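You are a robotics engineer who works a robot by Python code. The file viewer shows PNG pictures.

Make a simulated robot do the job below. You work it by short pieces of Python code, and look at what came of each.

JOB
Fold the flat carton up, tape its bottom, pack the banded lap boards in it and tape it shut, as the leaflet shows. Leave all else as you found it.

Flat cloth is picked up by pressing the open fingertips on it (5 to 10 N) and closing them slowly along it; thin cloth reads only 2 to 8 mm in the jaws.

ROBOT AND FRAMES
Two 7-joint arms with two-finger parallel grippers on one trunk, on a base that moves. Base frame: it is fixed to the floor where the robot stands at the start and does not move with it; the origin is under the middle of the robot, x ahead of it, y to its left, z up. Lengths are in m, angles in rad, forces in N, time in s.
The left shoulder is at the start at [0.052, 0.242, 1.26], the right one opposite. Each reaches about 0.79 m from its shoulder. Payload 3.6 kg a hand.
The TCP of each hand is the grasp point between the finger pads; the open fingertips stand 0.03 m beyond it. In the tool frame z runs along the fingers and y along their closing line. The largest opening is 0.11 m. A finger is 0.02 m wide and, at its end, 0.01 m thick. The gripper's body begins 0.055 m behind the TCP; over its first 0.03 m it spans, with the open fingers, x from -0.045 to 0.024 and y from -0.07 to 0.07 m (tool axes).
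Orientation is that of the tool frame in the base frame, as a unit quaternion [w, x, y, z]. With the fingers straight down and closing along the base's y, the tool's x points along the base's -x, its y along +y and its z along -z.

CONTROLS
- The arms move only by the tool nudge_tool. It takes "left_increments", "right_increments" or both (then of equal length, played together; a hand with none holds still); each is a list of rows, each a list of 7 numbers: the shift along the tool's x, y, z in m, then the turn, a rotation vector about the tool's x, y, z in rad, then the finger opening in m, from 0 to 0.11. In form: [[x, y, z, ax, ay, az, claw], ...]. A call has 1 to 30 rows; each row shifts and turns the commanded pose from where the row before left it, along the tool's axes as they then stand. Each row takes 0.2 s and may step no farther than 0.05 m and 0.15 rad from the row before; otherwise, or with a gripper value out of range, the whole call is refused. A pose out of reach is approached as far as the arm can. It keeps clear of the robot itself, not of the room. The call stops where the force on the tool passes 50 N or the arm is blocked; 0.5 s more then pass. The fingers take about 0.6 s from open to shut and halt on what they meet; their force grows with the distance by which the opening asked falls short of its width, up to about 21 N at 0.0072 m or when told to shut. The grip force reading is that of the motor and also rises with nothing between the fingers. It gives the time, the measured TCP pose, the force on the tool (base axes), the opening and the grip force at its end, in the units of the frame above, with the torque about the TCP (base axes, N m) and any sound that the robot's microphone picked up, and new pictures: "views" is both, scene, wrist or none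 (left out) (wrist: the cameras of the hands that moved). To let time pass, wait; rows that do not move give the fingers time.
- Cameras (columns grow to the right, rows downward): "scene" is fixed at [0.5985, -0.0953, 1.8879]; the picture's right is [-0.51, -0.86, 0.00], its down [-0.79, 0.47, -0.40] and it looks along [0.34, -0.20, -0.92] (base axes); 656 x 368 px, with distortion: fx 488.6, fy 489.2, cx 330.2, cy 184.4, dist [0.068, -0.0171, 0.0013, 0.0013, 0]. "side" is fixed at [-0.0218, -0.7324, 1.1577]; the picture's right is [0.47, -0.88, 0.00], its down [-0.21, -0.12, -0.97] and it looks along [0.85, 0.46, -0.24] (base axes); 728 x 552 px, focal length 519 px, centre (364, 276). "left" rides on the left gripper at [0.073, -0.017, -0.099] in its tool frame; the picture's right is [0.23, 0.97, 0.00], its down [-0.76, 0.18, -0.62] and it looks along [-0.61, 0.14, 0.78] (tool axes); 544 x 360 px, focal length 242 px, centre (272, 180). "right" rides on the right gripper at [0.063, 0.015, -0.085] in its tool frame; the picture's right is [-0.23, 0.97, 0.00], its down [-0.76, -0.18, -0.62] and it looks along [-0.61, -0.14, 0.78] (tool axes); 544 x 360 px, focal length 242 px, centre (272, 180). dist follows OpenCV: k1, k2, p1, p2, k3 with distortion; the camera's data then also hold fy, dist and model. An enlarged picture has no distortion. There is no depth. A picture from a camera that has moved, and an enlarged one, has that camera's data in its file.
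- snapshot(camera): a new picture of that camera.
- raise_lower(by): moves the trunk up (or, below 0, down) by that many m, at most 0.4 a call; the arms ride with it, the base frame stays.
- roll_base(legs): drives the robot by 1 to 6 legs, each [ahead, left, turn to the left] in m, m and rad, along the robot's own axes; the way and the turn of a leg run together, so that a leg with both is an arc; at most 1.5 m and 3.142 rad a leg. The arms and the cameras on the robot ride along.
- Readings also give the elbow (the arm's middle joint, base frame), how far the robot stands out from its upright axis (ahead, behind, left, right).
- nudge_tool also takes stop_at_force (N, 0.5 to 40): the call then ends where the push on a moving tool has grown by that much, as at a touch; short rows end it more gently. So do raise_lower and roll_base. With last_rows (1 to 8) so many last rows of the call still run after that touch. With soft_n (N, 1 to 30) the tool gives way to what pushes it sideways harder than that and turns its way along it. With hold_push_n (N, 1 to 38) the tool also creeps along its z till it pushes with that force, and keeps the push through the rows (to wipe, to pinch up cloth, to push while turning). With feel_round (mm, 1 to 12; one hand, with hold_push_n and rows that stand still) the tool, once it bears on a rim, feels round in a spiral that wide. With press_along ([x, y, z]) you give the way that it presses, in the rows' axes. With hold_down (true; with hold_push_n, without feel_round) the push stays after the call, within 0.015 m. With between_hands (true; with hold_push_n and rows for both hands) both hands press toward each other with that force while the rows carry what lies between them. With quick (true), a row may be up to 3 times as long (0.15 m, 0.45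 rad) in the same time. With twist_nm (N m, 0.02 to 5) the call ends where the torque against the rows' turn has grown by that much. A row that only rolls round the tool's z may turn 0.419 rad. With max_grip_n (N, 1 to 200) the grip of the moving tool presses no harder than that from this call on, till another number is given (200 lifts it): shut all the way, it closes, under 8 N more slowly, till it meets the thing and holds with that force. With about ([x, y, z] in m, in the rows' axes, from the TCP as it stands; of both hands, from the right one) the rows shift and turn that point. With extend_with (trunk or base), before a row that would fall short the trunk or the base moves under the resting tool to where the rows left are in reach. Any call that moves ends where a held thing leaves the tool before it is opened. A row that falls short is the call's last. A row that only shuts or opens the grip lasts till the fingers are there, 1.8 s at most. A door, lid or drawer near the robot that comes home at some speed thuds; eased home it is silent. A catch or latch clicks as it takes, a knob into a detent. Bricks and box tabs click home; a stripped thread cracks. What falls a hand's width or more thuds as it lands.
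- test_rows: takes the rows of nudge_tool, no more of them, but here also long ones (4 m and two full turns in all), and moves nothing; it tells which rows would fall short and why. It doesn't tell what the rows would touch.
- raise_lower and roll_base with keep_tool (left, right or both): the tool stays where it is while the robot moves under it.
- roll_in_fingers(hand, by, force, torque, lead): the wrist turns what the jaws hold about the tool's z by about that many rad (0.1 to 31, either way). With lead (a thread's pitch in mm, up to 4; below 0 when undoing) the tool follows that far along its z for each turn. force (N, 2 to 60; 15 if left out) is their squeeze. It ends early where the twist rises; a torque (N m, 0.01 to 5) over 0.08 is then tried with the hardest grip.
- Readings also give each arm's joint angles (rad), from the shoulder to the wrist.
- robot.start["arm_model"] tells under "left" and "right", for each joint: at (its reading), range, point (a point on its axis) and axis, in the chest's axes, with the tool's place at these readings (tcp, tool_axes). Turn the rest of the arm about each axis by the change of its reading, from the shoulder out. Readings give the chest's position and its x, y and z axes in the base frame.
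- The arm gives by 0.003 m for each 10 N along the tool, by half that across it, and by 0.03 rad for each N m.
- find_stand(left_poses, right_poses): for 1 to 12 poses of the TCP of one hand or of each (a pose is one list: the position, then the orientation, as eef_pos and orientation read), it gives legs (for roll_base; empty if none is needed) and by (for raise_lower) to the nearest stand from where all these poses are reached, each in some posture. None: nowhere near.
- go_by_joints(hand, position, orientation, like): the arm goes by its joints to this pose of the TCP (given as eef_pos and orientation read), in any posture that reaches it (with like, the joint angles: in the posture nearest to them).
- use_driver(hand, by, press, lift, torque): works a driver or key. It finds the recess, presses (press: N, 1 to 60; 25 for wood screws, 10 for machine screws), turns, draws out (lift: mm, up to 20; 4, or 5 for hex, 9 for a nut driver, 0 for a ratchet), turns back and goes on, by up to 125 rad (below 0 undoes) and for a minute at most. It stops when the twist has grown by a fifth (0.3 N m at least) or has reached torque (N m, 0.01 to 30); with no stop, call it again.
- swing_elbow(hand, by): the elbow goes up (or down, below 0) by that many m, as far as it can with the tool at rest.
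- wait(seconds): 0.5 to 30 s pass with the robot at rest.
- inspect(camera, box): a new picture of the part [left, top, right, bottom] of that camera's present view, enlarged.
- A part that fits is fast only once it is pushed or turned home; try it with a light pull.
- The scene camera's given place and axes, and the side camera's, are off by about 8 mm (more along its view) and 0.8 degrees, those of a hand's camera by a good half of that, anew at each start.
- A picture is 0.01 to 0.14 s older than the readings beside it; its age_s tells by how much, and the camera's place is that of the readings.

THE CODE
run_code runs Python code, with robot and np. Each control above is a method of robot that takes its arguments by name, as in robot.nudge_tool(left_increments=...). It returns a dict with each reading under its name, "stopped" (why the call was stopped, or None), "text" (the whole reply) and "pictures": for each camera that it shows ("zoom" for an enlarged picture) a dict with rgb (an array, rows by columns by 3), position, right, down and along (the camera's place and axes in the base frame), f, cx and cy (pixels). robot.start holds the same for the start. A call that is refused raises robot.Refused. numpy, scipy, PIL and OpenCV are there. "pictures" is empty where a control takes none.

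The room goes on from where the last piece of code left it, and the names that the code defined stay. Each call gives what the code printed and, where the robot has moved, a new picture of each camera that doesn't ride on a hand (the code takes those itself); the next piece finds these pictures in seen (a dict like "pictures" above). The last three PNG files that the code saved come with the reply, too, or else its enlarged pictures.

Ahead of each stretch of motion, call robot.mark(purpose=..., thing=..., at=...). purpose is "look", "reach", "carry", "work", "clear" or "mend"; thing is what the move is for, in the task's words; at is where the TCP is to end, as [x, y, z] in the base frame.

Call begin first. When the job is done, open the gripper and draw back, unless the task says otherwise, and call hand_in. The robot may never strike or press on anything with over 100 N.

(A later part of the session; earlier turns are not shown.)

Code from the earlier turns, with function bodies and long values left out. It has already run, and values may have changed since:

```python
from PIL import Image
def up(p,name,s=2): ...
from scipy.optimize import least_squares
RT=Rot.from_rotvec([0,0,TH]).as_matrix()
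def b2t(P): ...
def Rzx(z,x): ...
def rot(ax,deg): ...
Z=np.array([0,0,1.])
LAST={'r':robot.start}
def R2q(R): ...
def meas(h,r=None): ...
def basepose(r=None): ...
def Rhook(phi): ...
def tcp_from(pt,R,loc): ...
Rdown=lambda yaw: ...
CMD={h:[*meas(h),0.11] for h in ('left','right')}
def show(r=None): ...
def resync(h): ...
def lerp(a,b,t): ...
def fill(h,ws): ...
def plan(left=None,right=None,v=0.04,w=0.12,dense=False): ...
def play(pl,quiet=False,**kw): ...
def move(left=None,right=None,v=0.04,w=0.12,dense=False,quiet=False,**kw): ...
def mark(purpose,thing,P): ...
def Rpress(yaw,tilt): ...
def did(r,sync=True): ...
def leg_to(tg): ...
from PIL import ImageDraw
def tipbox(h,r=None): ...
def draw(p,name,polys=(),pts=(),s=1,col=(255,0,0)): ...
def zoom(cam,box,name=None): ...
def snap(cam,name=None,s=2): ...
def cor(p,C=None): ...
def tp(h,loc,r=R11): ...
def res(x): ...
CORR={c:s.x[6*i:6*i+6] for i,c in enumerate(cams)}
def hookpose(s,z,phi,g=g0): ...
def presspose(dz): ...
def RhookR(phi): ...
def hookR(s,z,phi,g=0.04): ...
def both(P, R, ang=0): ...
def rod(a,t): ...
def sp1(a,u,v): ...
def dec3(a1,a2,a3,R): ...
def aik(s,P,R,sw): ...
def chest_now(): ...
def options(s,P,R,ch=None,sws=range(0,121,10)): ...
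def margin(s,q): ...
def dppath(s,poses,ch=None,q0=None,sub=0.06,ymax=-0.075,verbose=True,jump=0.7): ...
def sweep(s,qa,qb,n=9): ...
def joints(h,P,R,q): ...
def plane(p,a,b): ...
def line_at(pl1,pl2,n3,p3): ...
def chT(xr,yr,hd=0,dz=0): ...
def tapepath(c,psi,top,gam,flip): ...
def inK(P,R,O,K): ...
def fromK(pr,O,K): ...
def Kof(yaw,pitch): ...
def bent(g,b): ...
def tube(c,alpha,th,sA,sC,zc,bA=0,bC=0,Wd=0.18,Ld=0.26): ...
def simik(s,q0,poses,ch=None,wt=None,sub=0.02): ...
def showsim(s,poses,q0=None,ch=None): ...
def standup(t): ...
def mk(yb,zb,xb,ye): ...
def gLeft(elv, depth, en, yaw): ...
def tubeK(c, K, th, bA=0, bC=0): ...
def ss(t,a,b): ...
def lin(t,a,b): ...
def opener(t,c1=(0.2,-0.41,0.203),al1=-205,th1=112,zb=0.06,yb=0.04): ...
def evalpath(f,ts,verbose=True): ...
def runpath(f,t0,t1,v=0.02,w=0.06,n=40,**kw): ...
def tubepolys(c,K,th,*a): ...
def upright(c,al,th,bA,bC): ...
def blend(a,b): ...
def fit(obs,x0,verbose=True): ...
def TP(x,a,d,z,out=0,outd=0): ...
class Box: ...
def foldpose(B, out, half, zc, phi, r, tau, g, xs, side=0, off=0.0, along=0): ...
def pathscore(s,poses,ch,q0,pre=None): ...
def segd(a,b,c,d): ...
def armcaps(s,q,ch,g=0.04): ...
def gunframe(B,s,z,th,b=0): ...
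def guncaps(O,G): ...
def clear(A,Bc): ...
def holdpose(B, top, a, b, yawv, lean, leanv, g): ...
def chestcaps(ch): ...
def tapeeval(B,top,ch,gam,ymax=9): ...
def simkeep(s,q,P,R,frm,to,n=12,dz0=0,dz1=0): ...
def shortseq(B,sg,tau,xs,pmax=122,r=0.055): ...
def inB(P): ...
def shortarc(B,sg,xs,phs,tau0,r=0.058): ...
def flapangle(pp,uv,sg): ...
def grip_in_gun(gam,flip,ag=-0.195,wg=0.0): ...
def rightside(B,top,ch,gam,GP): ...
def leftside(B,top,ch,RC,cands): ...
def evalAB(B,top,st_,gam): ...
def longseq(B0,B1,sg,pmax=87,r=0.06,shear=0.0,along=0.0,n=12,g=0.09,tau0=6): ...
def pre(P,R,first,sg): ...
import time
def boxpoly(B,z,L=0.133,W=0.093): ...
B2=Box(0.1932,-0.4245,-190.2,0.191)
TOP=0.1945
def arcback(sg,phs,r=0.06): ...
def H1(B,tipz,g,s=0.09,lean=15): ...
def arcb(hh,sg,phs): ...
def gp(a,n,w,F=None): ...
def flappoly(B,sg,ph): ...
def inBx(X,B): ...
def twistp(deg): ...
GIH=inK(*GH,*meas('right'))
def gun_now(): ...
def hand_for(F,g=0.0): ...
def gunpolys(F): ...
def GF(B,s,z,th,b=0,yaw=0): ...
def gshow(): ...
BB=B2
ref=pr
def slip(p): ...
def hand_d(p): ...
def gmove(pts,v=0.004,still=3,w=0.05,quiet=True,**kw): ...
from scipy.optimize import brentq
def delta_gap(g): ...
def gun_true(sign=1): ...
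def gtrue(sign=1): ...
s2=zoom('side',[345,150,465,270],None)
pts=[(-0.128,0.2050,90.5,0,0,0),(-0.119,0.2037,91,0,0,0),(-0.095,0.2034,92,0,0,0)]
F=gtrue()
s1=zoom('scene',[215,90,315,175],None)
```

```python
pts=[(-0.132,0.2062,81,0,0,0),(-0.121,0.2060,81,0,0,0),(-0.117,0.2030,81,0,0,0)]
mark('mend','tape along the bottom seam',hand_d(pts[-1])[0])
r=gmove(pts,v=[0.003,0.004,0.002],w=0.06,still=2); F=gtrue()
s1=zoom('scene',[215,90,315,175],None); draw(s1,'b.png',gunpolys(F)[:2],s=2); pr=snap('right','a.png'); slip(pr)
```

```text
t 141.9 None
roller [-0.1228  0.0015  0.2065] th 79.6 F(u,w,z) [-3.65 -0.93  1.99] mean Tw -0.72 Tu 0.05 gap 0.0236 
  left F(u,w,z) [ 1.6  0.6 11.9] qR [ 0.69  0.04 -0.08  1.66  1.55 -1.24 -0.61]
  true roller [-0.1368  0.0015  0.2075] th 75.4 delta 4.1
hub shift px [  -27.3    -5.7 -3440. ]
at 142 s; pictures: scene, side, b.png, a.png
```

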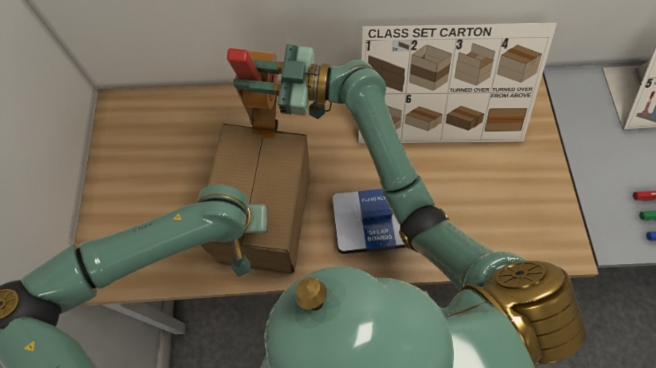

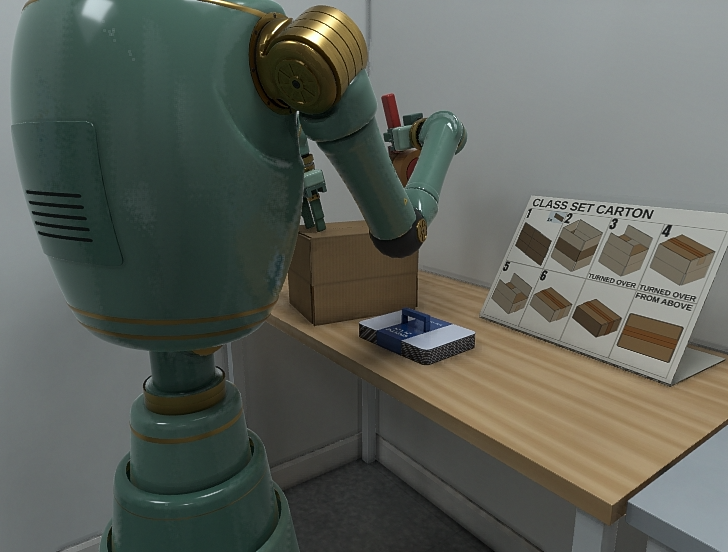

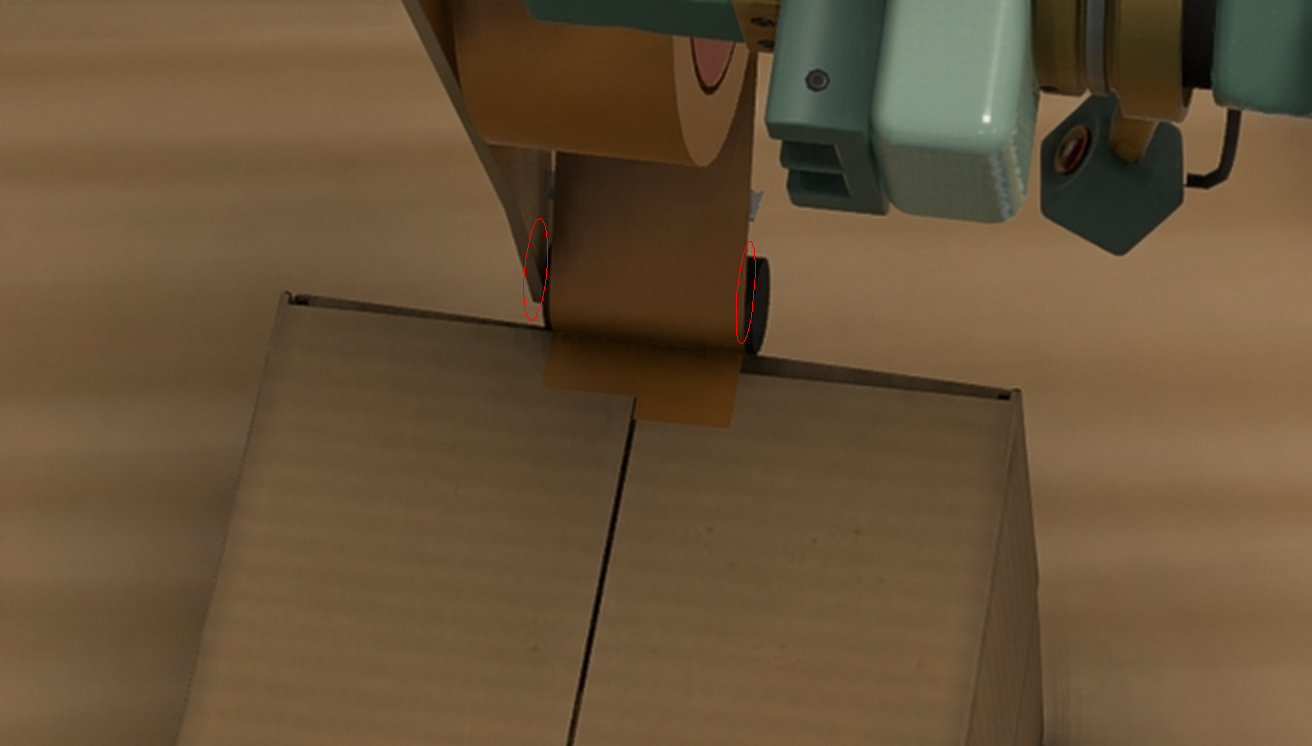

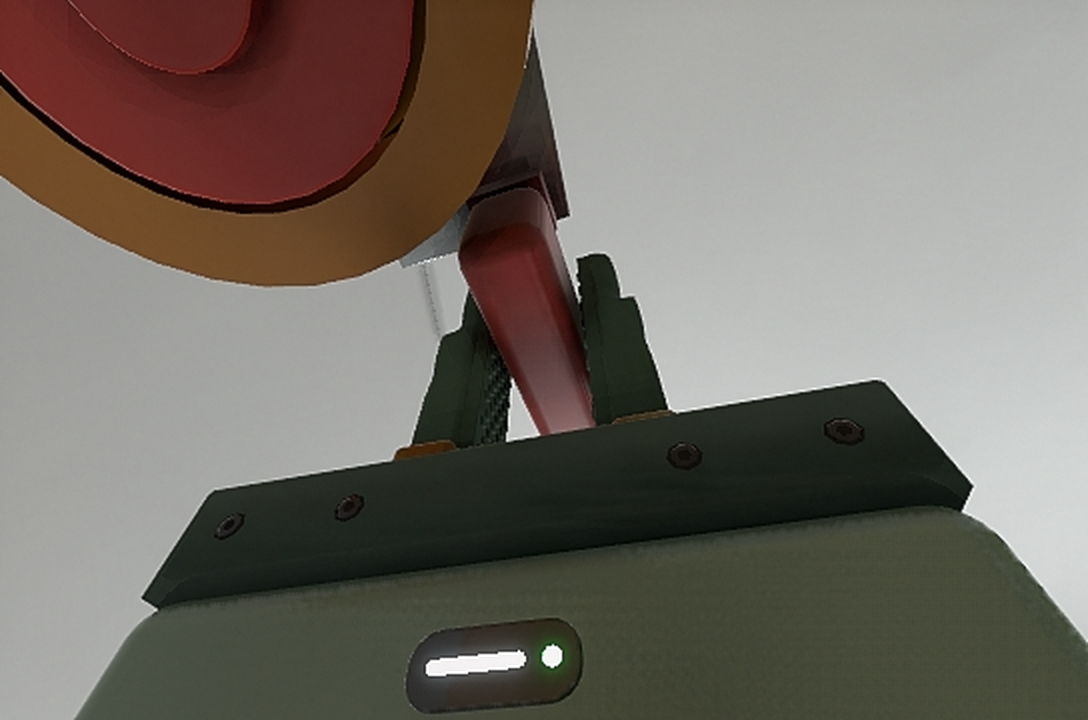

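```python
import cv2
from scipy.ndimage import distance_transform_edt, map_coordinates, gaussian_filter
GIH0=(GIH[0].copy(),GIH[1].copy())
# camera in hand frame
P,R=meas('right'); cq=cor(pr)
Cp=R.T@(b2t(cq['position'])-P); Cr=R.T@RT.T@np.c_[cq['right'],cq['down'],cq['along']]; print(Cp,Cr,cq['f'],cq['cx'],cq['cy'])
def edges(p):
    im=np.asarray(p['rgb']).astype(np.uint8); im=cv2.GaussianBlur(im,(0,0),1.0)
    lab=cv2.cvtColor(im,cv2.COLOR_RGB2LAB); return cv2.Canny(lab,25,55,L2gradient=True)>0
E0=edges(ref); E1=edges(pr)
Image.fromarray((np.vstack([E0,E1])*255).astype(np.uint8)).resize((816,1080)).save('a.png')
```

```text
[ 0.0753  0.0164 -0.107 ] [[-0.2327 -0.7685 -0.5959]
 [ 0.9725 -0.188  -0.1374]
 [-0.0064 -0.6115  0.7912]] 242.5 272.0 180.0
at 142 s; pictures: a.png
```

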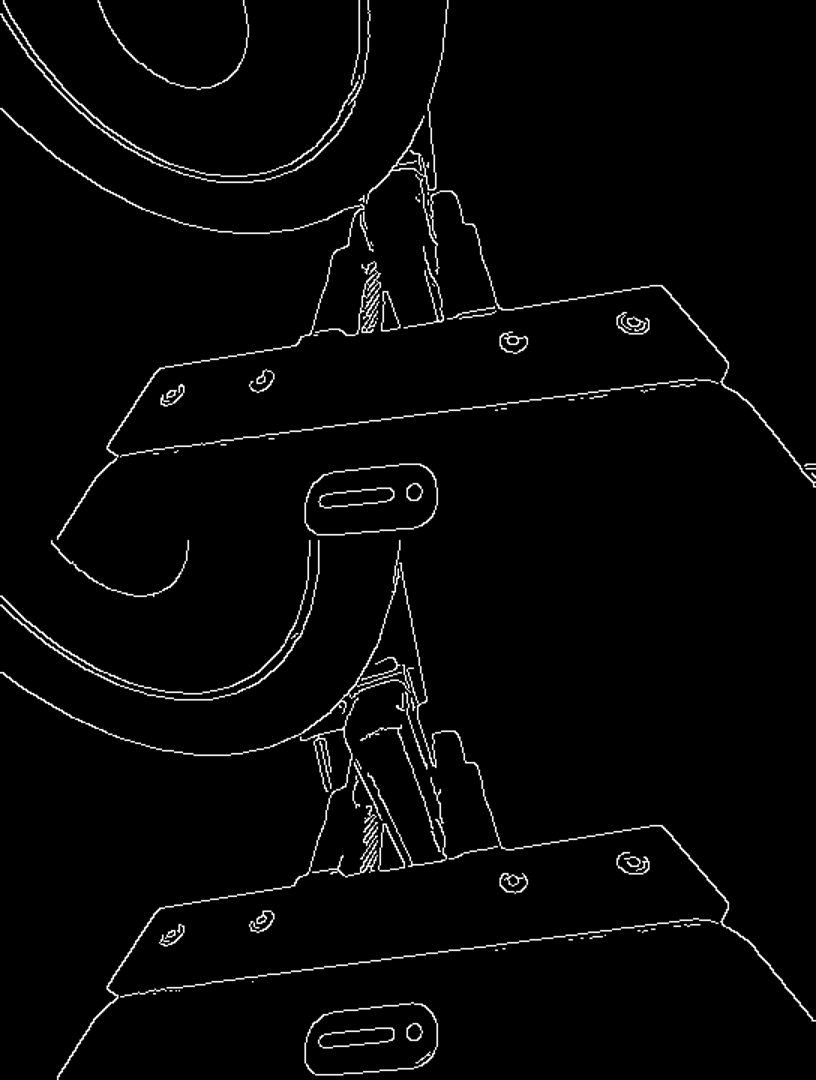

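```python
print(CORR); print(R.T@(b2t(pr['position'])-P))
g=LAST['r']['right_finger_gap']
fp=[[P+R@[sx*0.01,sy*(g/2),zz] for sx,zz in ((-1,-0.05),(-1,0.03),(1,0.03),(1,-0.05))] for sy in (-1,1)]
fp+=[[P+R@[0.024,sy*0.07,-0.055] for sy in (-1,1)]]
draw(pr,'a.png',fp,s=2)
```

```text
{'scene': array([ 0.0046,  0.0054,  0.014 , -0.    ,  0.0037,  0.0143]), 'side': array([-0.0062, -0.0043,  0.0004,  0.0043,  0.0026, -0.0126]), 'left': array([-0.0008,  0.0006,  0.0036, -0.0007,  0.0117,  0.0066]), 'right': array([-0.0008,  0.0023, -0.0245,  0.0157,  0.001 ,  0.0084])}
[ 0.062   0.0142 -0.0864]
at 142 s; pictures: a.png
```

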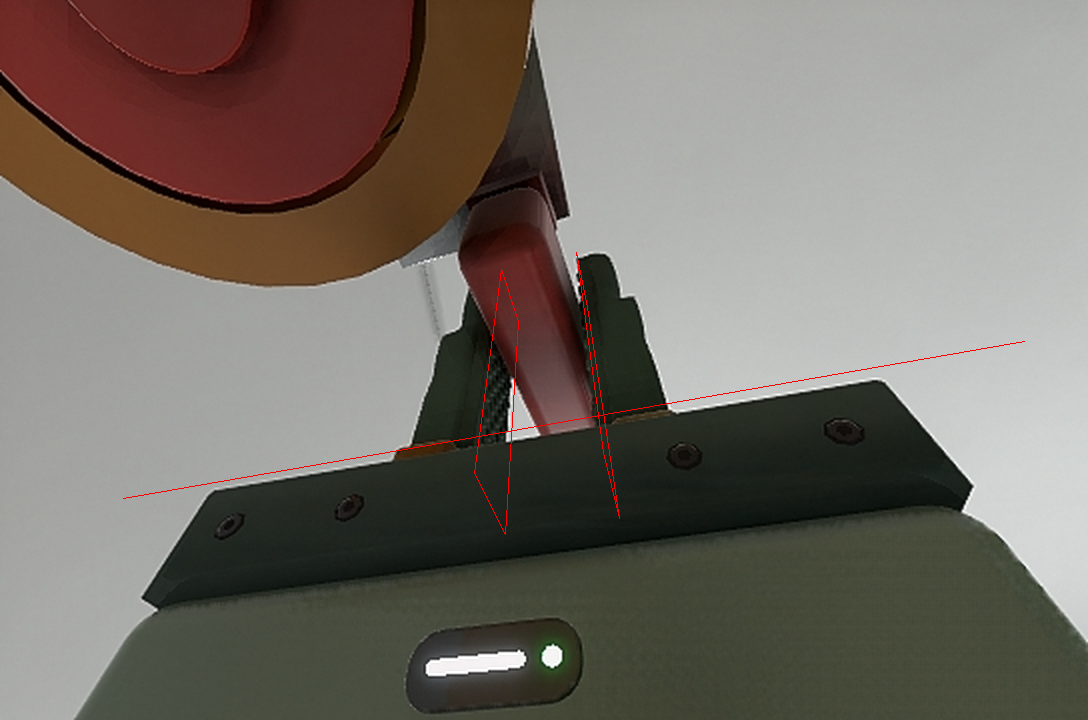

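```python
def backp(uv,w,GI):
    d=np.c_[(uv[:,0]-272)/242.5,(uv[:,1]-180)/242.5,np.ones(len(uv))]@Cr.T
    o=GI[1].T@(Cp-GI[0]); d=d@GI[1]; t=(w-o[2])/d[:,2]; return o+d*t[:,None]
ys,xs=np.nonzero(E0); uv=np.c_[xs,ys].astype(float); uv=uv[(uv[:,1]<160)&(uv[:,0]<300)&(uv[:,1]>2)&(uv[:,0]>2)]
X=backp(uv,0.024,GIH0); rr=np.hypot(X[:,0]+0.105,X[:,1]-0.058)
print(np.histogram(rr,bins=np.arange(0.008,0.07,0.002)))
def circ(X):
    s=least_squares(lambda c:np.hypot(X[:,0]-c[0],X[:,1]-c[1])-c[2],[-0.105,0.058,0.04],loss='soft_l1',f_scale=0.0003); return s.x,np.std(s.fun)
for lo,hi in ((0.03,0.046),(0.052,0.062)):
    m=(rr>lo)&(rr<hi)&((uv[:,0]<235)|(hi<0.05)); print(circ(X[m]),m.sum())
m=rr<0.025; print(circ(backp(uv[m],0.030,GIH0)))
```

```text
(array([  0,   0,   0,  34,  83,  77,   0,   0,   0,   0,   0,   0,  15, 103, 204, 312, 250,  12,   0,   0,   0,   0,  72, 160, 246,  55,  50,  43,  41,  26,
        28]), array([0.008, 0.01 , 0.012, 0.014, 0.016, 0.018, 0.02 , 0.022, 0.024, 0.026, 0.028, 0.03 , 0.032, 0.034, 0.036, 0.038, 0.04 , 0.042, 0.044, 0.046, 0.048,
       0.05 , 0.052, 0.054, 0.056, 0.058, 0.06 , 0.062, 0.064, 0.066, 0.068, 0.07 ]))
(array([-0.1103,  0.0572,  0.0359]), np.float64(0.0008900670327812337)) 896
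(array([-0.1098,  0.057 ,  0.0528]), np.float64(0.0003170622779957948)) 306
(array([-0.1098,  0.0562,  0.0135]), np.float64(0.00013087980018630104))
at 142 s; pictures: none, as the robot has not moved
```

```python
m1=(rr>0.03)&(rr<0.046); m2=(rr>0.05)&(rr<0.062)&(np.abs(np.hypot(X[:,0]+0.1098,X[:,1]-0.057)-0.0528)<0.001)&(uv[:,0]<235); m3=rr<0.025
MP=np.vstack([X[m1][::3],X[m2][::2],backp(uv[m3],0.030,GIH0)[::2]])
# plate edge on the -n side (w=-0.0265) seen in the reference
mp=(uv[:,0]>284)&(uv[:,0]<293)&(uv[:,1]>75)&(uv[:,1]<123)&(uv[:,0]>285+(uv[:,1]-72)*0.07)
MP=np.vstack([MP,backp(uv[mp],-0.0265,GIH0)]); print(len(MP),mp.sum())
def GI_of(x):
    Q=rot([0,0,1],-x[0])@rot([0,1,0],x[3]); return Q@(GIH0[0]+[x[1]*1e-3,0,x[2]*1e-3]),Q@GIH0[1]
def pj(GI,Xm):
    d=(GI[0]+Xm@GI[1].T-Cp)@Cr; return np.c_[272+242.5*d[:,0]/d[:,2],180+242.5*d[:,1]/d[:,2]]
def fitgun(p,x0=None,extra=None,name=None):
    D=distance_transform_edt(~edges(p)); best=None
    def res(x,sc):
        u=pj(GI_of(x),MP); ok=(u[:,0]>1)&(u[:,0]<542)&(u[:,1]>1)&(u[:,1]<358)
        r=np.where(ok,map_coordinates(D,[np.clip(u[:,1],0,359),np.clip(u[:,0],0,543)],order=1),0.6)
        r=np.sign(r)*np.sqrt(sc*sc*np.log1p((r/sc)**2))
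        e=[x[2]*0.3]
        if extra: e+=list(extra(GI_of(x)))
        return np.r_[r,e]
    g=delta_gap(LAST['r']['right_finger_gap'])
    starts=[x0] if x0 is not None else [[d,sx,0,0] for d in {g,-g,0.0} for sx in (0,5,10,16)]
    for s0 in starts:
        x=np.array(s0,float)
        for sc in (6,1.5): s=least_squares(res,x,args=(sc,),diff_step=None,x_scale=1,method='trf',jac='3-point'); x=s.x
        if best is None or s.cost<best[0]: best=(s.cost,x)
    x=best[1]; print('delta %.1f slip x %.1f z %.1f roty %.2f  cost %.0f'%(*x,best[0]))
    if name:
        im=Image.fromarray(np.asarray(p['rgb']).astype(np.uint8)).resize((1088,720),Image.LANCZOS); d=ImageDraw.Draw(im)
        for u,v in pj(GI_of(x),MP)*2+0.5: d.point((u,v),fill=(0,255,255))
        im.save(name)
    return x
x=fitgun(ref,[0,0,0,0]); x=fitgun(pr,name='a.png')
GI=GI_of(x); P,R=meas('right'); F=(P+R@GI[0],R@GI[1]); print(inBx(F[0],B2)); draw(s1,'b.png',gunpolys(F)[:4],s=2)
```

```text
596 47
delta 0.0 slip x 0.0 z -0.0 roty 0.00  cost 0
delta 4.9 slip x 10.8 z 0.4 roty 0.38  cost 79
[-0.1422  0.0006  0.1973]
at 142 s; pictures: a.png, b.png
```

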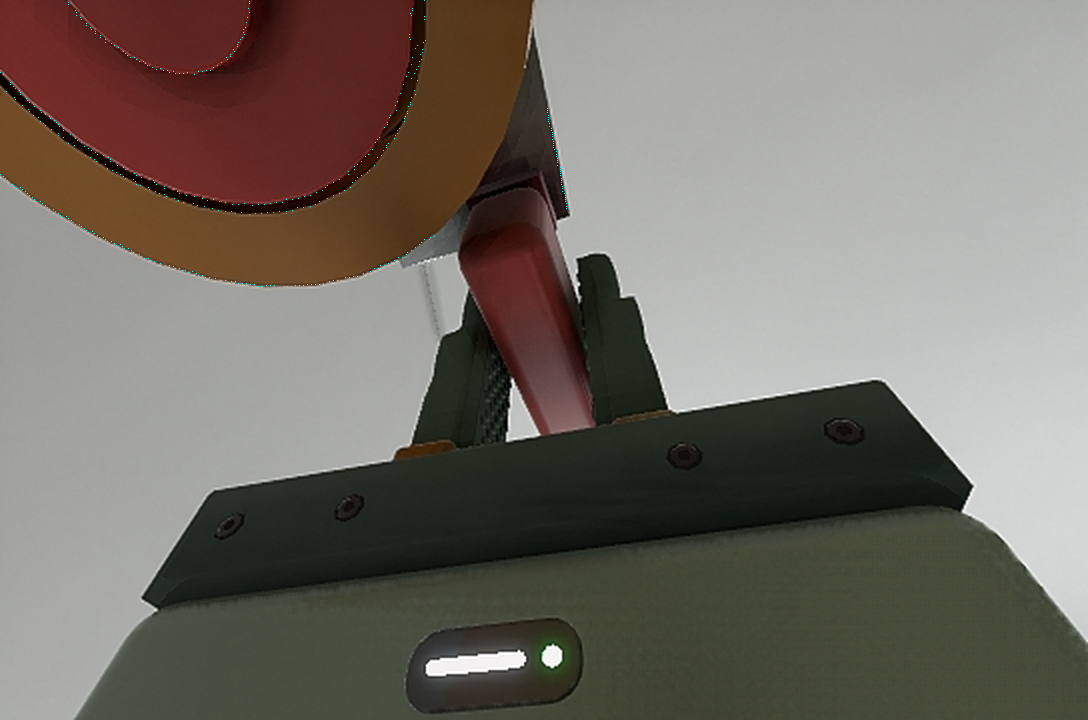

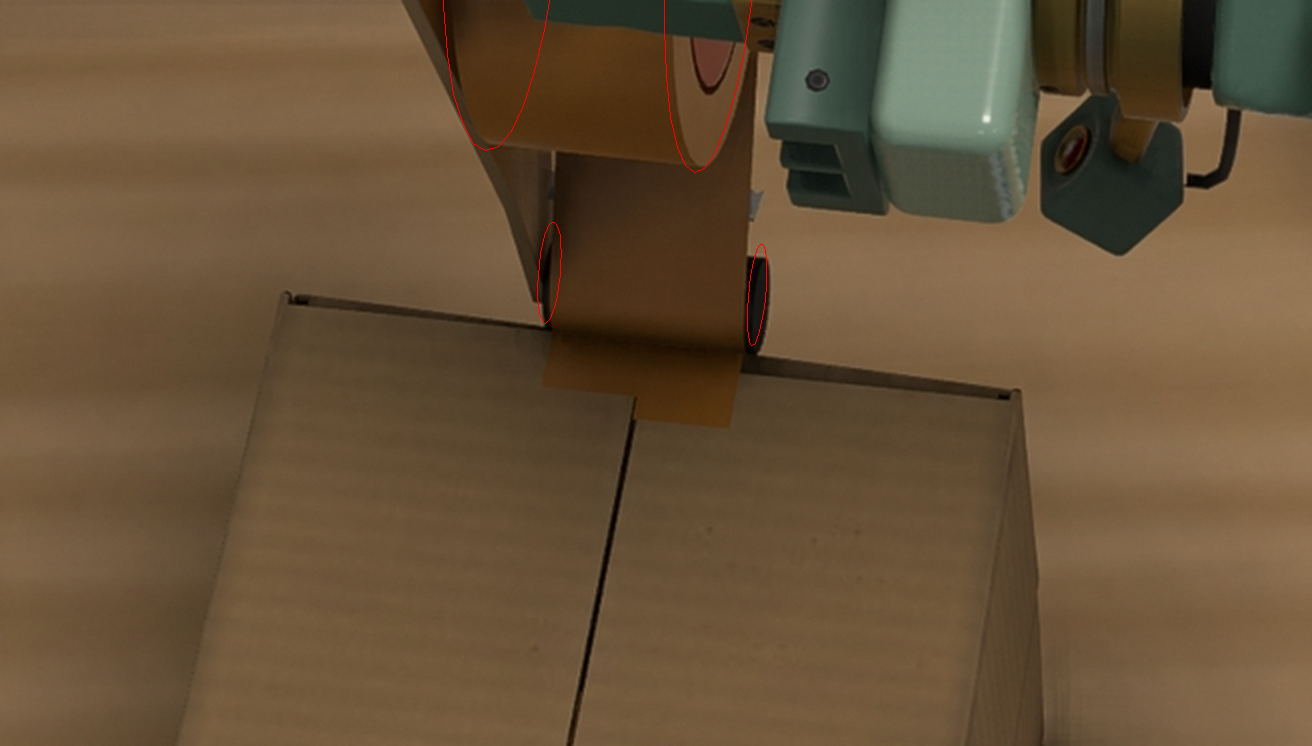

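```python
GIH=GI_of([0,x[1],x[2],x[3]])
def gfit(name=None,upd=False):
    global GIH,XG
    p=snap('right'); XG=fitgun(p,name=name); GI=GI_of(XG); P,R=meas('right'); F=(P+R@GI[0],R@GI[1]); G=F[1]
    print('  seen roller',inBx(F[0],BB),'th %.1f'%np.degrees(np.arctan2(-G[2,0],-G[:,0]@BB.u)))
    if upd: GIH=GI_of([0,*XG[1:]])
    return F
pts=[(-0.139,0.203,78,0,0,0),(-0.134,0.2075,79,0,0,0),(-0.122,0.2068,80,0,0,0)]
mark('mend','tape along the bottom seam',hand_d(pts[-1])[0])
r=gmove(pts,v=0.004,w=0.05,still=2); F=gfit(upd=True)
s1=zoom('scene',[215,90,315,175],None); draw(s1,'b.png',gunpolys(F)[:2],s=2)
```

```text
t 143.8 None
roller [-0.1219  0.0013  0.2084] th 79.7 F(u,w,z) [ 0.21 -0.65 -3.72] mean Tw 0.12 Tu 0.05 gap 0.0218 
  left F(u,w,z) [ 1.5  0.2 11.8] qR [ 0.72  0.04 -0.07  1.67  1.54 -1.27 -0.56]
delta 0.1 slip x 11.7 z 0.4 roty 0.64  cost 80
  seen roller [-0.1224  0.0004  0.2076] th 79.6
at 144 s; pictures: scene, side, b.png
```

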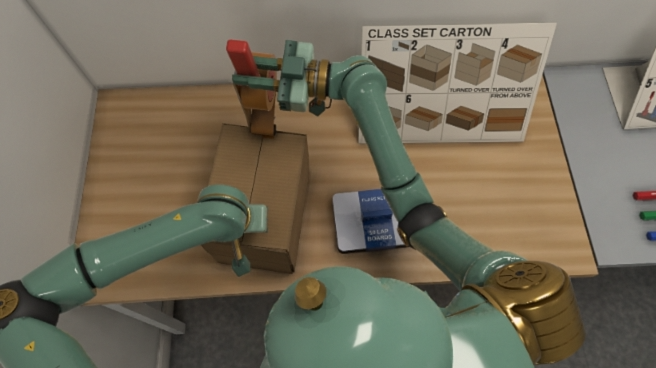

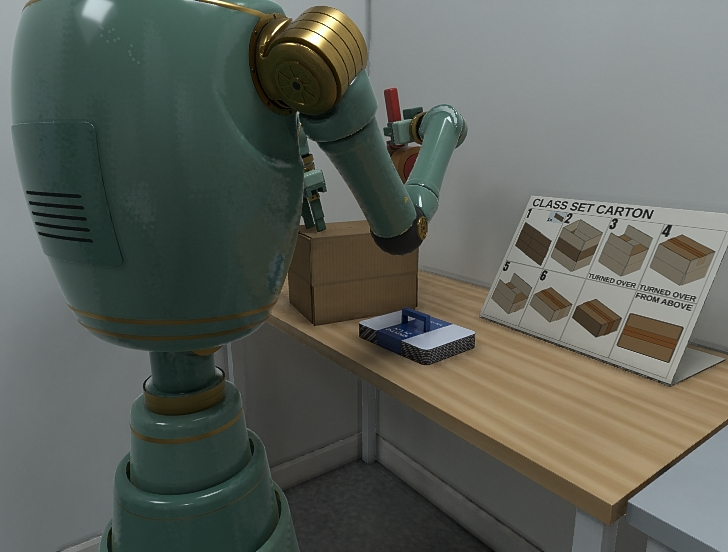

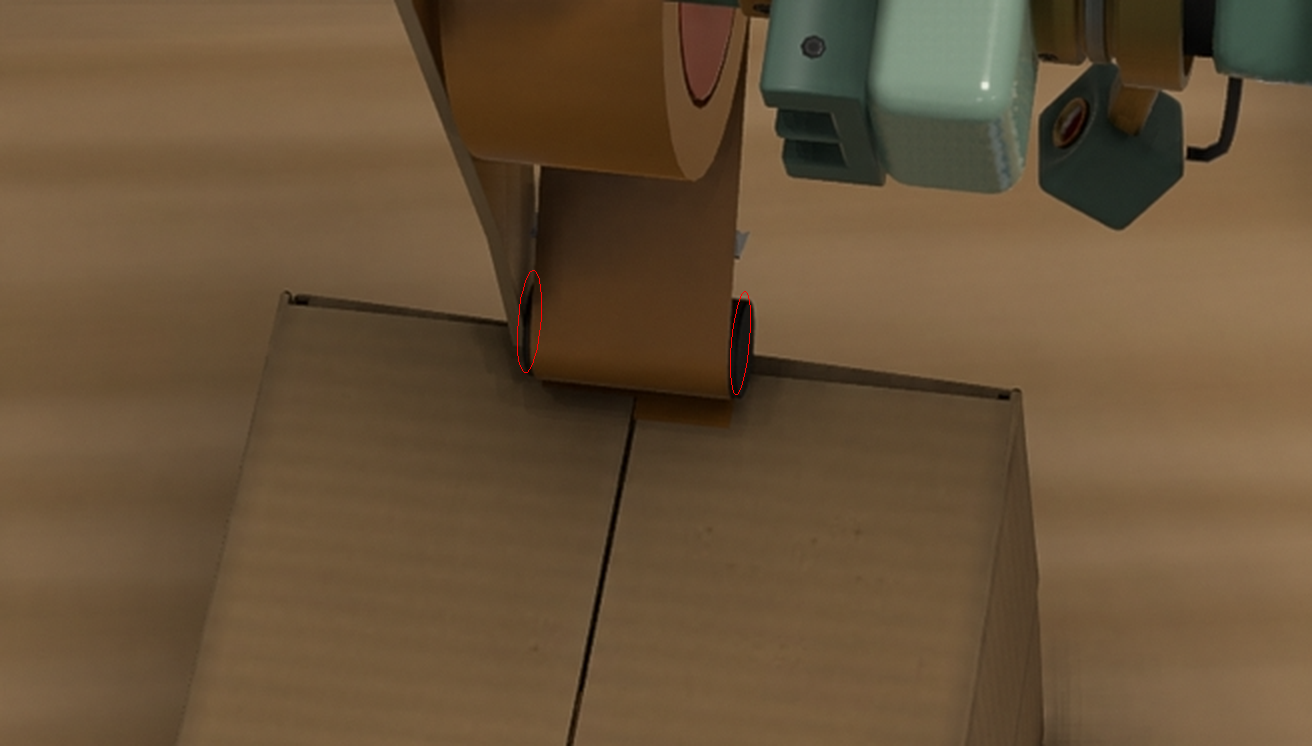

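```python
pts=[(-0.122,0.2025,81,0,0,0),(-0.090,0.2025,83,0,0,0)]
mark('work','tape along the bottom seam',hand_d(pts[-1])[0])
r=gmove(pts,v=[0.002,0.007],w=0.05,still=2); F=gfit(upd=True)
s1=zoom('scene',[205,90,315,185],None); draw(s1,'b.png',gunpolys(F)[:2],s=2)
```

```text
t 145.5 None
roller [-0.0914  0.0024  0.2053] th 82.6 F(u,w,z) [-0.34  0.01  2.07] mean Tw -0.04 Tu 0.10 gap 0.0218 
  left F(u,w,z) [ 0.5  0.6 11.5] qR [ 0.66  0.02 -0.09  1.75  1.5  -1.25 -0.49]
heard: rip
delta 0.1 slip x 11.7 z 0.4 roty 0.61  cost 79
  seen roller [-0.0917  0.0025  0.2053] th 82.5
at 146 s; pictures: scene, side, b.png
```

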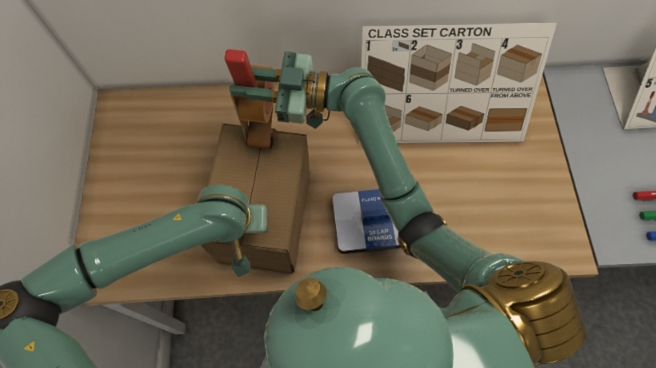

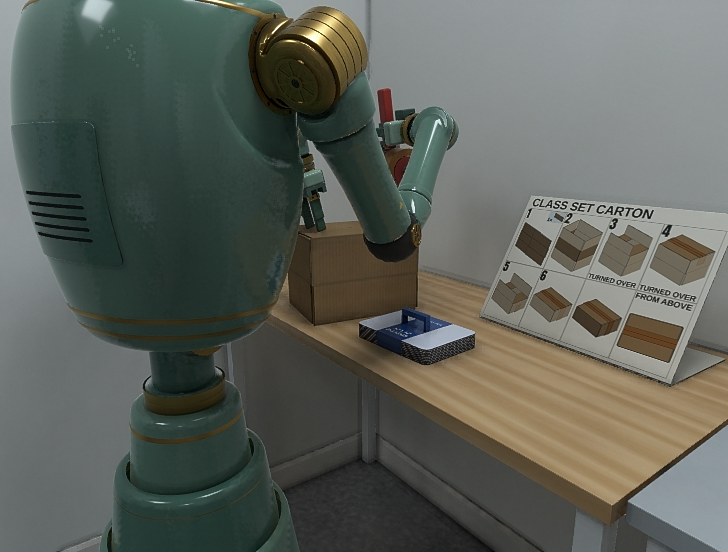

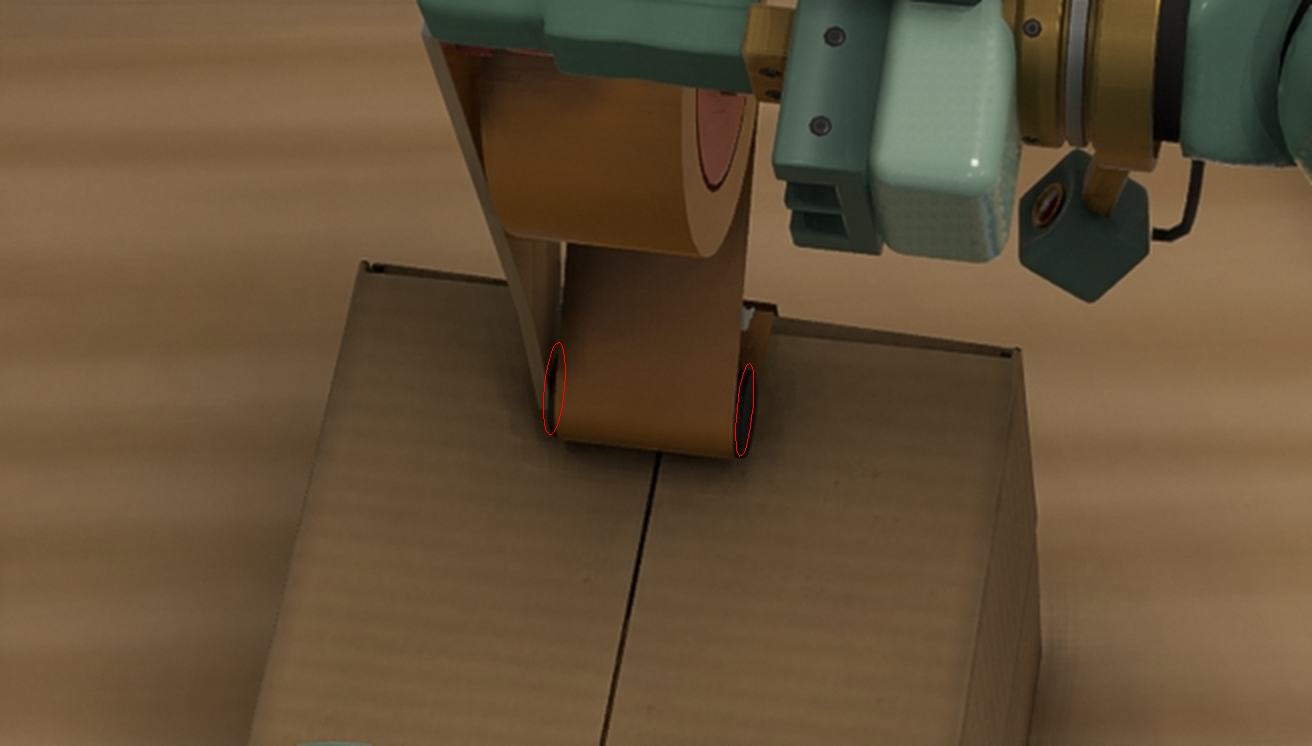

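```python
qL=np.array(LAST['r']['left_joint angles']); qR=np.array(LAST['r']['right_joint angles']); ch=chest_now()
LC=armcaps('left',qL,ch,0.044)
for s_,th in [(-0.02,88),(0,88),(0.01,90),(0.02,92)]:
    p=hand_d((s_,0.202,th,0,0,0)); o=simik('right',qR,[p])[0]; RC=armcaps('right',o[0],ch,0.022)+guncaps(*GF(B2,s_,0.206,th))
    print(s_,th,clear(RC,LC),np.round(o[0],2),np.round(o[1],2),clear(RC[1:],chestcaps(ch)))
MID=(0.0,0.202,89,0,0,0); qM=simik('right',qR,[hand_d(MID)])[0][0]
PB=[(0.08,0.202,78,0,0,0),(0.128,0.202,60,0,0,0),(0.141,0.196,36,0,0,0),(0.143,0.18,22,0,0,-12),(0.143,0.132,22,0,0,-12),(0.145,0.132,45,0,0,-12),(0.148,0.132,62,0,0,-15),(0.19,0.16,62,0,0,0)]
def evalstand(st,H2s,verbose=False,B=None,PBs=None,qM_=None,qL_=None,MID_=None,top=None):
    B=B or BB; PBs=PBs or PB; b0=basepose(); c=chT(*st); top=top or TOP
    pm=hand_d(MID_ or MID)
    oR=simkeep('right',qM if qM_ is None else qM_,pm[0],pm[1],b0,st[:3],4,0,st[3]); oL=simkeep('left',qL if qL_ is None else qL_,*CMD['left'][:2],b0,st[:3],4,0,st[3])
    if max(o[3] for o in oR+oL)>0.002: return (-9,)
    o2=simik('right',oR[-1][0],[hand_d(p) for p in PBs],c,sub=0.04)
    if max(o[3] for o in o2)>0.002: return (-8,)
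    mR=min(min(margin('right',o[0]),o[0][3]-0.3) for o in oR+o2)
    RCs=[armcaps('right',o[0],c,0.022)+guncaps(*GF(B,*p[:5])) for o,p in zip([oR[-1]]+o2,[MID_ or MID]+PBs)]
    cc=min(clear(R_[1:],chestcaps(c)) for R_ in RCs)
    best=(-7,)
    for H in H2s:
        ol=simik('left',oL[-1][0],[(H[0]+0.03*Z,H[1]),H],c,sub=0.04)
        if ol[-1][3]>0.002: continue
        q_=ol[-1][0]; mL=min(margin('left',q_),q_[3]-0.3,oL[-1][0][3]-0.3); L_=armcaps('left',q_,c,H[2])
        cl=min(clear(L_,R_) for R_ in RCs); wall=-0.075-max(ol[-1][1][1],ol[-1][2][1],oL[-1][1][1])
        sc=min(mR*0.15,mL*0.15,cc[0]+0.01,cl[0],wall+0.01)
        if sc>best[0]: best=(round(float(sc),3),round(mR,2),round(mL,2),round(float(cc[0]),3),cc[1],round(float(cl[0]),3),cl[1],round(float(wall),3),H[3])
    return best
def H2(B,top,a,lean,yaw=0,g=0.04,b=0.068):
    lv=rot(Z,yaw)@B.w; z=-Z*np.cos(np.radians(lean))-lv*np.sin(np.radians(lean)); R=Rzx(z,Z)
    return (B.P(a,b,top)+0.01*abs(R[2,0])*Z-0.03*z,R,g,(a,lean,yaw))
H2s=[H2(B2,TOP,a,le,yw) for a in (0.02,0.08) for le,yw in ((35,0),(50,0),(45,35))]
t0=time.time(); print(evalstand((-0.42,-0.57,5,0),H2s),time.time()-t0)
```

```text
-0.02 88 (np.float64(0.056397524482428456), 'body-wr') [ 0.55 -0.02 -0.15  1.93  1.38 -1.26 -0.29] [ 0.02 -0.75  0.21] (np.float64(0.10525924562220842), 'fore-chest')
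0 88 (np.float64(0.04035032288721118), 'body-wr') [ 0.51 -0.04 -0.17  1.99  1.33 -1.26 -0.25] [ 0.   -0.74  0.21] (np.float64(0.09338293507270243), 'fore-chest')
0.01 90 (np.float64(0.03810116036910168), 'body-wr') [ 0.51 -0.05 -0.17  2.    1.33 -1.26 -0.22] [ 0.   -0.74  0.21] (np.float64(0.09066514796395744), 'fore-chest')
0.02 92 (np.float64(0.03588710562425423), 'body-wr') [ 0.5  -0.05 -0.18  2.01  1.32 -1.26 -0.18] [-0.   -0.74  0.21] (np.float64(0.0877703061879617), 'fore-chest')
(0.002, np.float64(0.18), np.float64(0.54), -0.008, 'fore-chest', 0.009, 'f1-roll', 0.011, (0.08, 45, 35)) 0.5286643505096436
at 146 s; pictures: none, as the robot has not moved
```

```python
H2s=[H2(B2,TOP,a,le,yw,0.04,0.072) for a,le,yw in ((0.0,35,0),(0.03,45,25),(0.08,45,35),(0.08,55,30))]
res=[]; t0=time.time()
for xr in (-0.40,-0.44,-0.48):
  for yr in (-0.66,-0.60,-0.54):
    for hd in (-10,5,20):
      for dz in (0,0.1):
        if time.time()-t0>50: break
        res.append((evalstand((xr,yr,hd,dz),H2s),(xr,yr,hd,dz)))
res.sort(key=lambda x:-x[0][0])
for x_ in res[:14]: print(x_)
print(len(res))
```

```text
((0.015, np.float64(0.29), np.float64(0.25), 0.015, 'fore-chest', 0.015, 'f1-roll', 0.095, (0.08, 55, 30)), (-0.44, -0.6, 20, 0))
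((0.015, np.float64(0.2), np.float64(0.39), 0.022, 'fore-chest', 0.015, 'f1-roll', 0.072, (0.08, 55, 30)), (-0.44, -0.54, 20, 0))
((0.013, np.float64(0.11), np.float64(0.28), 0.003, 'wr-chest', 0.028, 'f1-roller', 0.115, (0.03, 45, 25)), (-0.4, -0.54, 20, 0))
((0.012, np.float64(0.18), np.float64(0.29), 0.007, 'fore-chest', 0.012, 'f1-roll', 0.123, (0.08, 45, 35)), (-0.44, -0.66, 20, 0))
((0.012, np.float64(0.23), np.float64(0.37), 0.002, 'fore-chest', 0.028, 'f1-roller', 0.071, (0.03, 45, 25)), (-0.44, -0.54, 5, 0))
((0.008, np.float64(0.27), np.float64(0.49), -0.002, 'fore-chest', 0.012, 'f1-roll', 0.066, (0.08, 45, 35)), (-0.4, -0.6, 20, 0))
((0.002, np.float64(0.24), np.float64(0.44), -0.008, 'fore-chest', 0.028, 'f1-roller', 0.028, (0.03, 45, 25)), (-0.4, -0.54, 5, 0))
((0.0, np.float64(0.12), np.float64(0.2), -0.01, 'fore-chest', 0.015, 'f1-roll', 0.051, (0.08, 55, 30)), (-0.44, -0.6, 5, 0))
((-0.001, np.float64(0.16), np.float64(0.11), -0.011, 'fore-chest', 0.015, 'f1-roll', 0.095, (0.08, 55, 30)), (-0.4, -0.66, 20, 0))
((-0.011, np.float64(0.13), np.float64(0.23), -0.021, 'fore-chest', 0.015, 'f1-roll', 0.024, (0.08, 55, 30)), (-0.4, -0.6, 5, 0))
((-0.014, np.float64(0.19), np.float64(0.33), -0.024, 'fore-chest', 0.012, 'f1-roll', 0.112, (0.08, 45, 35)), (-0.44, -0.54, 20, 0.1))
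((-0.015, np.float64(0.13), np.float64(0.03), -0.025, 'fore-chest', 0.012, 'f1-roll', 0.123, (0.08, 45, 35)), (-0.44, -0.6, 20, 0.1))
((-0.02, np.float64(0.12), np.float64(0.47), -0.03, 'fore-chest', 0.015, 'f1-roll', 0.074, (0.08, 55, 30)), (-0.4, -0.54, 20, 0.1))
((-0.024, np.float64(0.04), np.float64(0.15), -0.034, 'fore-chest', 0.028, 'f1-roller', 0.121, (0.03, 45, 25)), (-0.4, -0.66, 5, 0))
54
at 146 s; pictures: none, as the robot has not moved
```

```python
pm=hand_d(MID); ops=[o for o in options('right',pm[0],pm[1],None,range(0,101,10)) if o[1][5]<0 and abs(o[1][4])<2.8]
for o in ops: print(o[0],np.round(o[1],2),np.round(o[2],2))
print(np.round(qM,2))
H2s=[H2(B2,TOP,a,le,yw,0.09,0.066) for a,le,yw in ((0.0,35,0),(0.03,40,0),(0.05,45,0),(0.06,55,0))]
res=[]; t0=time.time()
qs={sw:min([o[1] for o in ops if o[0]==sw],key=lambda q_:np.abs(q_-qM).sum()) for sw in (40,60)}
for xr in (-0.40,-0.44):
  for yr in (-0.60,-0.54):
    for hd in (0,10,20):
      for sw in qs:
        res.append((evalstand((xr,yr,hd,0),H2s,qM_=qs[sw]),(xr,yr,hd,sw)))
res.sort(key=lambda x:-x[0][0])
for x_ in res[:14]: print(x_)
```

```text
0 [ 0.51 -0.08 -0.14  1.98  1.34 -1.31 -0.26] [-0.   -0.73  0.21]
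10 [ 0.54  0.06 -0.24  1.98  1.33 -1.15 -0.21] [ 0.02 -0.77  0.21]
20 [ 0.58  0.19 -0.35  1.98  1.31 -0.99 -0.17] [ 0.04 -0.8   0.22]
30 [ 0.64  0.32 -0.47  1.98  1.28 -0.84 -0.11] [ 0.07 -0.83  0.24]
40 [ 0.72  0.44 -0.6   1.98  1.23 -0.68 -0.03] [ 0.09 -0.86  0.26]
50 [ 0.82  0.55 -0.75  1.98  1.14 -0.53  0.09] [ 0.11 -0.88  0.29]
60 [ 0.94  0.65 -0.93  1.98  0.98 -0.39  0.28] [ 0.13 -0.9   0.32]
70 [ 1.1   0.72 -1.13  1.98  0.66 -0.27  0.64] [ 0.14 -0.91  0.36]
80 [ 1.28  0.77 -1.35  1.98  0.04 -0.22  1.34] [ 0.16 -0.91  0.4 ]
90 [ 1.47  0.78 -1.59  1.98 -0.54 -0.27  2.05] [ 0.17 -0.91  0.43]
100 [ 1.67  0.76 -1.83  1.98 -0.79 -0.39  2.47] [ 0.17 -0.9   0.47]
[ 0.52 -0.04 -0.17  1.98  1.34 -1.26 -0.24]
((0.017, np.float64(0.38), np.float64(0.11), 0.008, 'wr-chest', 0.022, 'f1-roll', 0.055, (0.05, 45, 0)), (-0.4, -0.54, 0, 60))
((0.012, np.float64(0.38), np.float64(0.17), 0.002, 'wr-chest', 0.016, 'cam-roll', 0.073, (0.03, 40, 0)), (-0.4, -0.54, 0, 40))
((0.012, np.float64(0.24), np.float64(0.08), 0.003, 'wr-chest', 0.022, 'f1-roll', 0.09, (0.05, 45, 0)), (-0.4, -0.54, 10, 40))
((0.012, np.float64(0.24), np.float64(0.08), 0.009, 'wr-chest', 0.022, 'f1-roll', 0.09, (0.05, 45, 0)), (-0.4, -0.54, 10, 60))
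((0.011, np.float64(0.21), np.float64(0.1), 0.002, 'wr-chest', 0.011, 'cam-roll', 0.089, (0.0, 35, 0)), (-0.4, -0.6, 0, 40))
((0.011, np.float64(0.3), np.float64(0.1), 0.007, 'wr-chest', 0.011, 'cam-roll', 0.089, (0.0, 35, 0)), (-0.4, -0.6, 0, 60))
((0.008, np.float64(0.16), np.float64(0.05), 0.04, 'wr-chest', 0.022, 'f1-roll', 0.09, (0.05, 45, 0)), (-0.44, -0.54, 0, 40))
((0.008, np.float64(0.16), np.float64(0.05), 0.046, 'wr-chest', 0.022, 'f1-roll', 0.09, (0.05, 45, 0)), (-0.44, -0.54, 0, 60))
((-7,), (-0.4, -0.6, 10, 40))
((-7,), (-0.4, -0.6, 10, 60))
((-7,), (-0.4, -0.6, 20, 40))
((-7,), (-0.4, -0.6, 20, 60))
((-7,), (-0.4, -0.54, 20, 40))
((-7,), (-0.44, -0.6, 10, 40))
at 146 s; pictures: none, as the robot has not moved
```

```python
H2s=[H2(B2,TOP,a,le,yw,g_,b_) for a,le,yw,g_,b_ in ((0.03,40,0,0.09,0.066),(0.06,50,10,0.08,0.066),(0.05,50,25,0.06,0.066))]
qs[25]=min([o[1] for o in options('right',pm[0],pm[1],None,[25])],key=lambda q_:np.abs(q_-qM).sum()); qs[0]=qM
res=[]; t0=time.time()
for xr in (-0.40,-0.44):
  for yr in (-0.56,-0.51,-0.46):
    for hd in (0,12,24):
      for sw in (0,25,40):
        res.append((evalstand((xr,yr,hd,0),H2s,qM_=qs[sw]),(xr,yr,hd,sw)))
res.sort(key=lambda x:-x[0][0])
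for x_ in res[:16]: print(x_)
```

```text
((0.016, np.float64(0.3), np.float64(0.23), 0.008, 'wr-chest', 0.016, 'cam-roll', 0.057, (0.03, 40, 0)), (-0.4, -0.51, 0, 25))
((0.016, np.float64(0.3), np.float64(0.23), 0.008, 'wr-chest', 0.016, 'cam-roll', 0.057, (0.03, 40, 0)), (-0.4, -0.51, 0, 40))
((0.016, np.float64(0.21), np.float64(0.31), 0.029, 'wr-chest', 0.016, 'cam-roll', 0.03, (0.03, 40, 0)), (-0.4, -0.46, 0, 25))
((0.016, np.float64(0.21), np.float64(0.31), 0.027, 'wr-chest', 0.016, 'cam-roll', 0.03, (0.03, 40, 0)), (-0.4, -0.46, 0, 40))
((0.016, np.float64(0.33), np.float64(0.13), 0.065, 'fore-chest', 0.016, 'cam-roll', 0.077, (0.03, 40, 0)), (-0.44, -0.46, 0, 25))
((0.016, np.float64(0.33), np.float64(0.13), 0.064, 'wr-chest', 0.016, 'cam-roll', 0.077, (0.03, 40, 0)), (-0.44, -0.46, 0, 40))
((0.014, np.float64(0.14), np.float64(0.22), 0.008, 'wr-chest', 0.014, 'f1-roll', 0.048, (0.06, 50, 10)), (-0.4, -0.51, 12, 25))
((0.014, np.float64(0.14), np.float64(0.22), 0.01, 'wr-chest', 0.014, 'f1-roll', 0.048, (0.06, 50, 10)), (-0.4, -0.51, 12, 40))
((0.014, np.float64(0.28), np.float64(0.18), 0.047, 'wr-chest', 0.014, 'f1-roll', 0.036, (0.06, 50, 10)), (-0.44, -0.51, 0, 25))
((0.014, np.float64(0.3), np.float64(0.18), 0.046, 'wr-chest', 0.014, 'f1-roll', 0.036, (0.06, 50, 10)), (-0.44, -0.51, 0, 40))
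((0.013, np.float64(0.14), np.float64(0.22), 0.003, 'fore-chest', 0.014, 'f1-roll', 0.048, (0.06, 50, 10)), (-0.4, -0.51, 12, 0))
((0.012, np.float64(0.27), np.float64(0.34), 0.002, 'wr-chest', 0.012, 'f1-roller', 0.048, (0.05, 50, 25)), (-0.4, -0.56, 12, 40))
((0.012, np.float64(0.11), np.float64(0.23), 0.005, 'wr-chest', 0.012, 'f1-roller', 0.113, (0.05, 50, 25)), (-0.4, -0.56, 24, 40))
((0.012, np.float64(0.27), np.float64(0.29), 0.011, 'fore-chest', 0.012, 'f1-roller', 0.099, (0.05, 50, 25)), (-0.44, -0.56, 12, 0))
((0.012, np.float64(0.36), np.float64(0.29), 0.038, 'wr-chest', 0.012, 'f1-roller', 0.099, (0.05, 50, 25)), (-0.44, -0.56, 12, 25))
((0.012, np.float64(0.36), np.float64(0.29), 0.04, 'wr-chest', 0.012, 'f1-roller', 0.099, (0.05, 50, 25)), (-0.44, -0.56, 12, 40))
at 146 s; pictures: none, as the robot has not moved
```

```python
pts=[(-0.080,0.2018,84,-0.001,0,0),(0.0,0.2018,89,-0.001,0,0)]
mark('work','tape along the bottom seam',hand_d(pts[-1])[0])
r=gmove(pts,v=0.011,w=0.05,still=2); F=gfit(upd=True)
s1=zoom('scene',[195,100,325,230],None); up(s1,'b.png',2); s2=zoom('side',[290,150,450,300],None); up(s2,'a.png',1.5)
qL=np.array(LAST['r']['left_joint angles']); qM=np.array(LAST['r']['right_joint angles'])
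H2s=[H2(B2,TOP,0.05,48,20,0.06,0.064)]
for st in [(-0.43,-0.54,8,0),(-0.44,-0.54,10,0),(-0.44,-0.52,8,0),(-0.45,-0.54,10,0)]: print(st,evalstand(st,H2s),evalstand(st,H2s,qM_=qs[25]))
```

```text
t 147.4 None
roller [ 0.     -0.0007  0.2033] th 88.8 F(u,w,z) [-0.31 -0.22  3.47] mean Tw 0.18 Tu 0.09 gap 0.0218 
  left F(u,w,z) [ 0.4  0.6 11.3] qR [ 0.52 -0.04 -0.17  1.99  1.34 -1.26 -0.24]
heard: rip, rip
delta 0.1 slip x 11.7 z 0.4 roty 0.63  cost 79
  seen roller [-0.0003 -0.0007  0.2033] th 88.8
(-0.43, -0.54, 8, 0) (0.013, np.float64(0.27), np.float64(0.3), 0.005, 'fore-chest', 0.013, 'f1-roller', 0.063, (0.05, 48, 20)) (0.013, np.float64(0.34), np.float64(0.3), 0.03, 'wr-chest', 0.013, 'f1-roller', 0.063, (0.05, 48, 20))
(-0.44, -0.54, 10, 0) (0.013, np.float64(0.29), np.float64(0.29), 0.011, 'fore-chest', 0.013, 'f1-roller', 0.09, (0.05, 48, 20)) (0.013, np.float64(0.34), np.float64(0.29), 0.04, 'wr-chest', 0.013, 'f1-roller', 0.09, (0.05, 48, 20))
(-0.44, -0.52, 8, 0) (0.013, np.float64(0.3), np.float64(0.33), 0.008, 'fore-chest', 0.013, 'f1-roller', 0.062, (0.05, 48, 20)) (0.013, np.float64(0.32), np.float64(0.33), 0.044, 'wr-chest', 0.013, 'f1-roller', 0.062, (0.05, 48, 20))
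(-0.45, -0.54, 10, 0) (0.013, np.float64(0.29), np.float64(0.27), 0.012, 'fore-chest', 0.013, 'f1-roller', 0.111, (0.05, 48, 20)) (0.013, np.float64(0.37), np.float64(0.27), 0.05, 'wr-chest', 0.013, 'f1-roller', 0.111, (0.05, 48, 20))
at 147 s; pictures: scene, side, b.png, a.png
```

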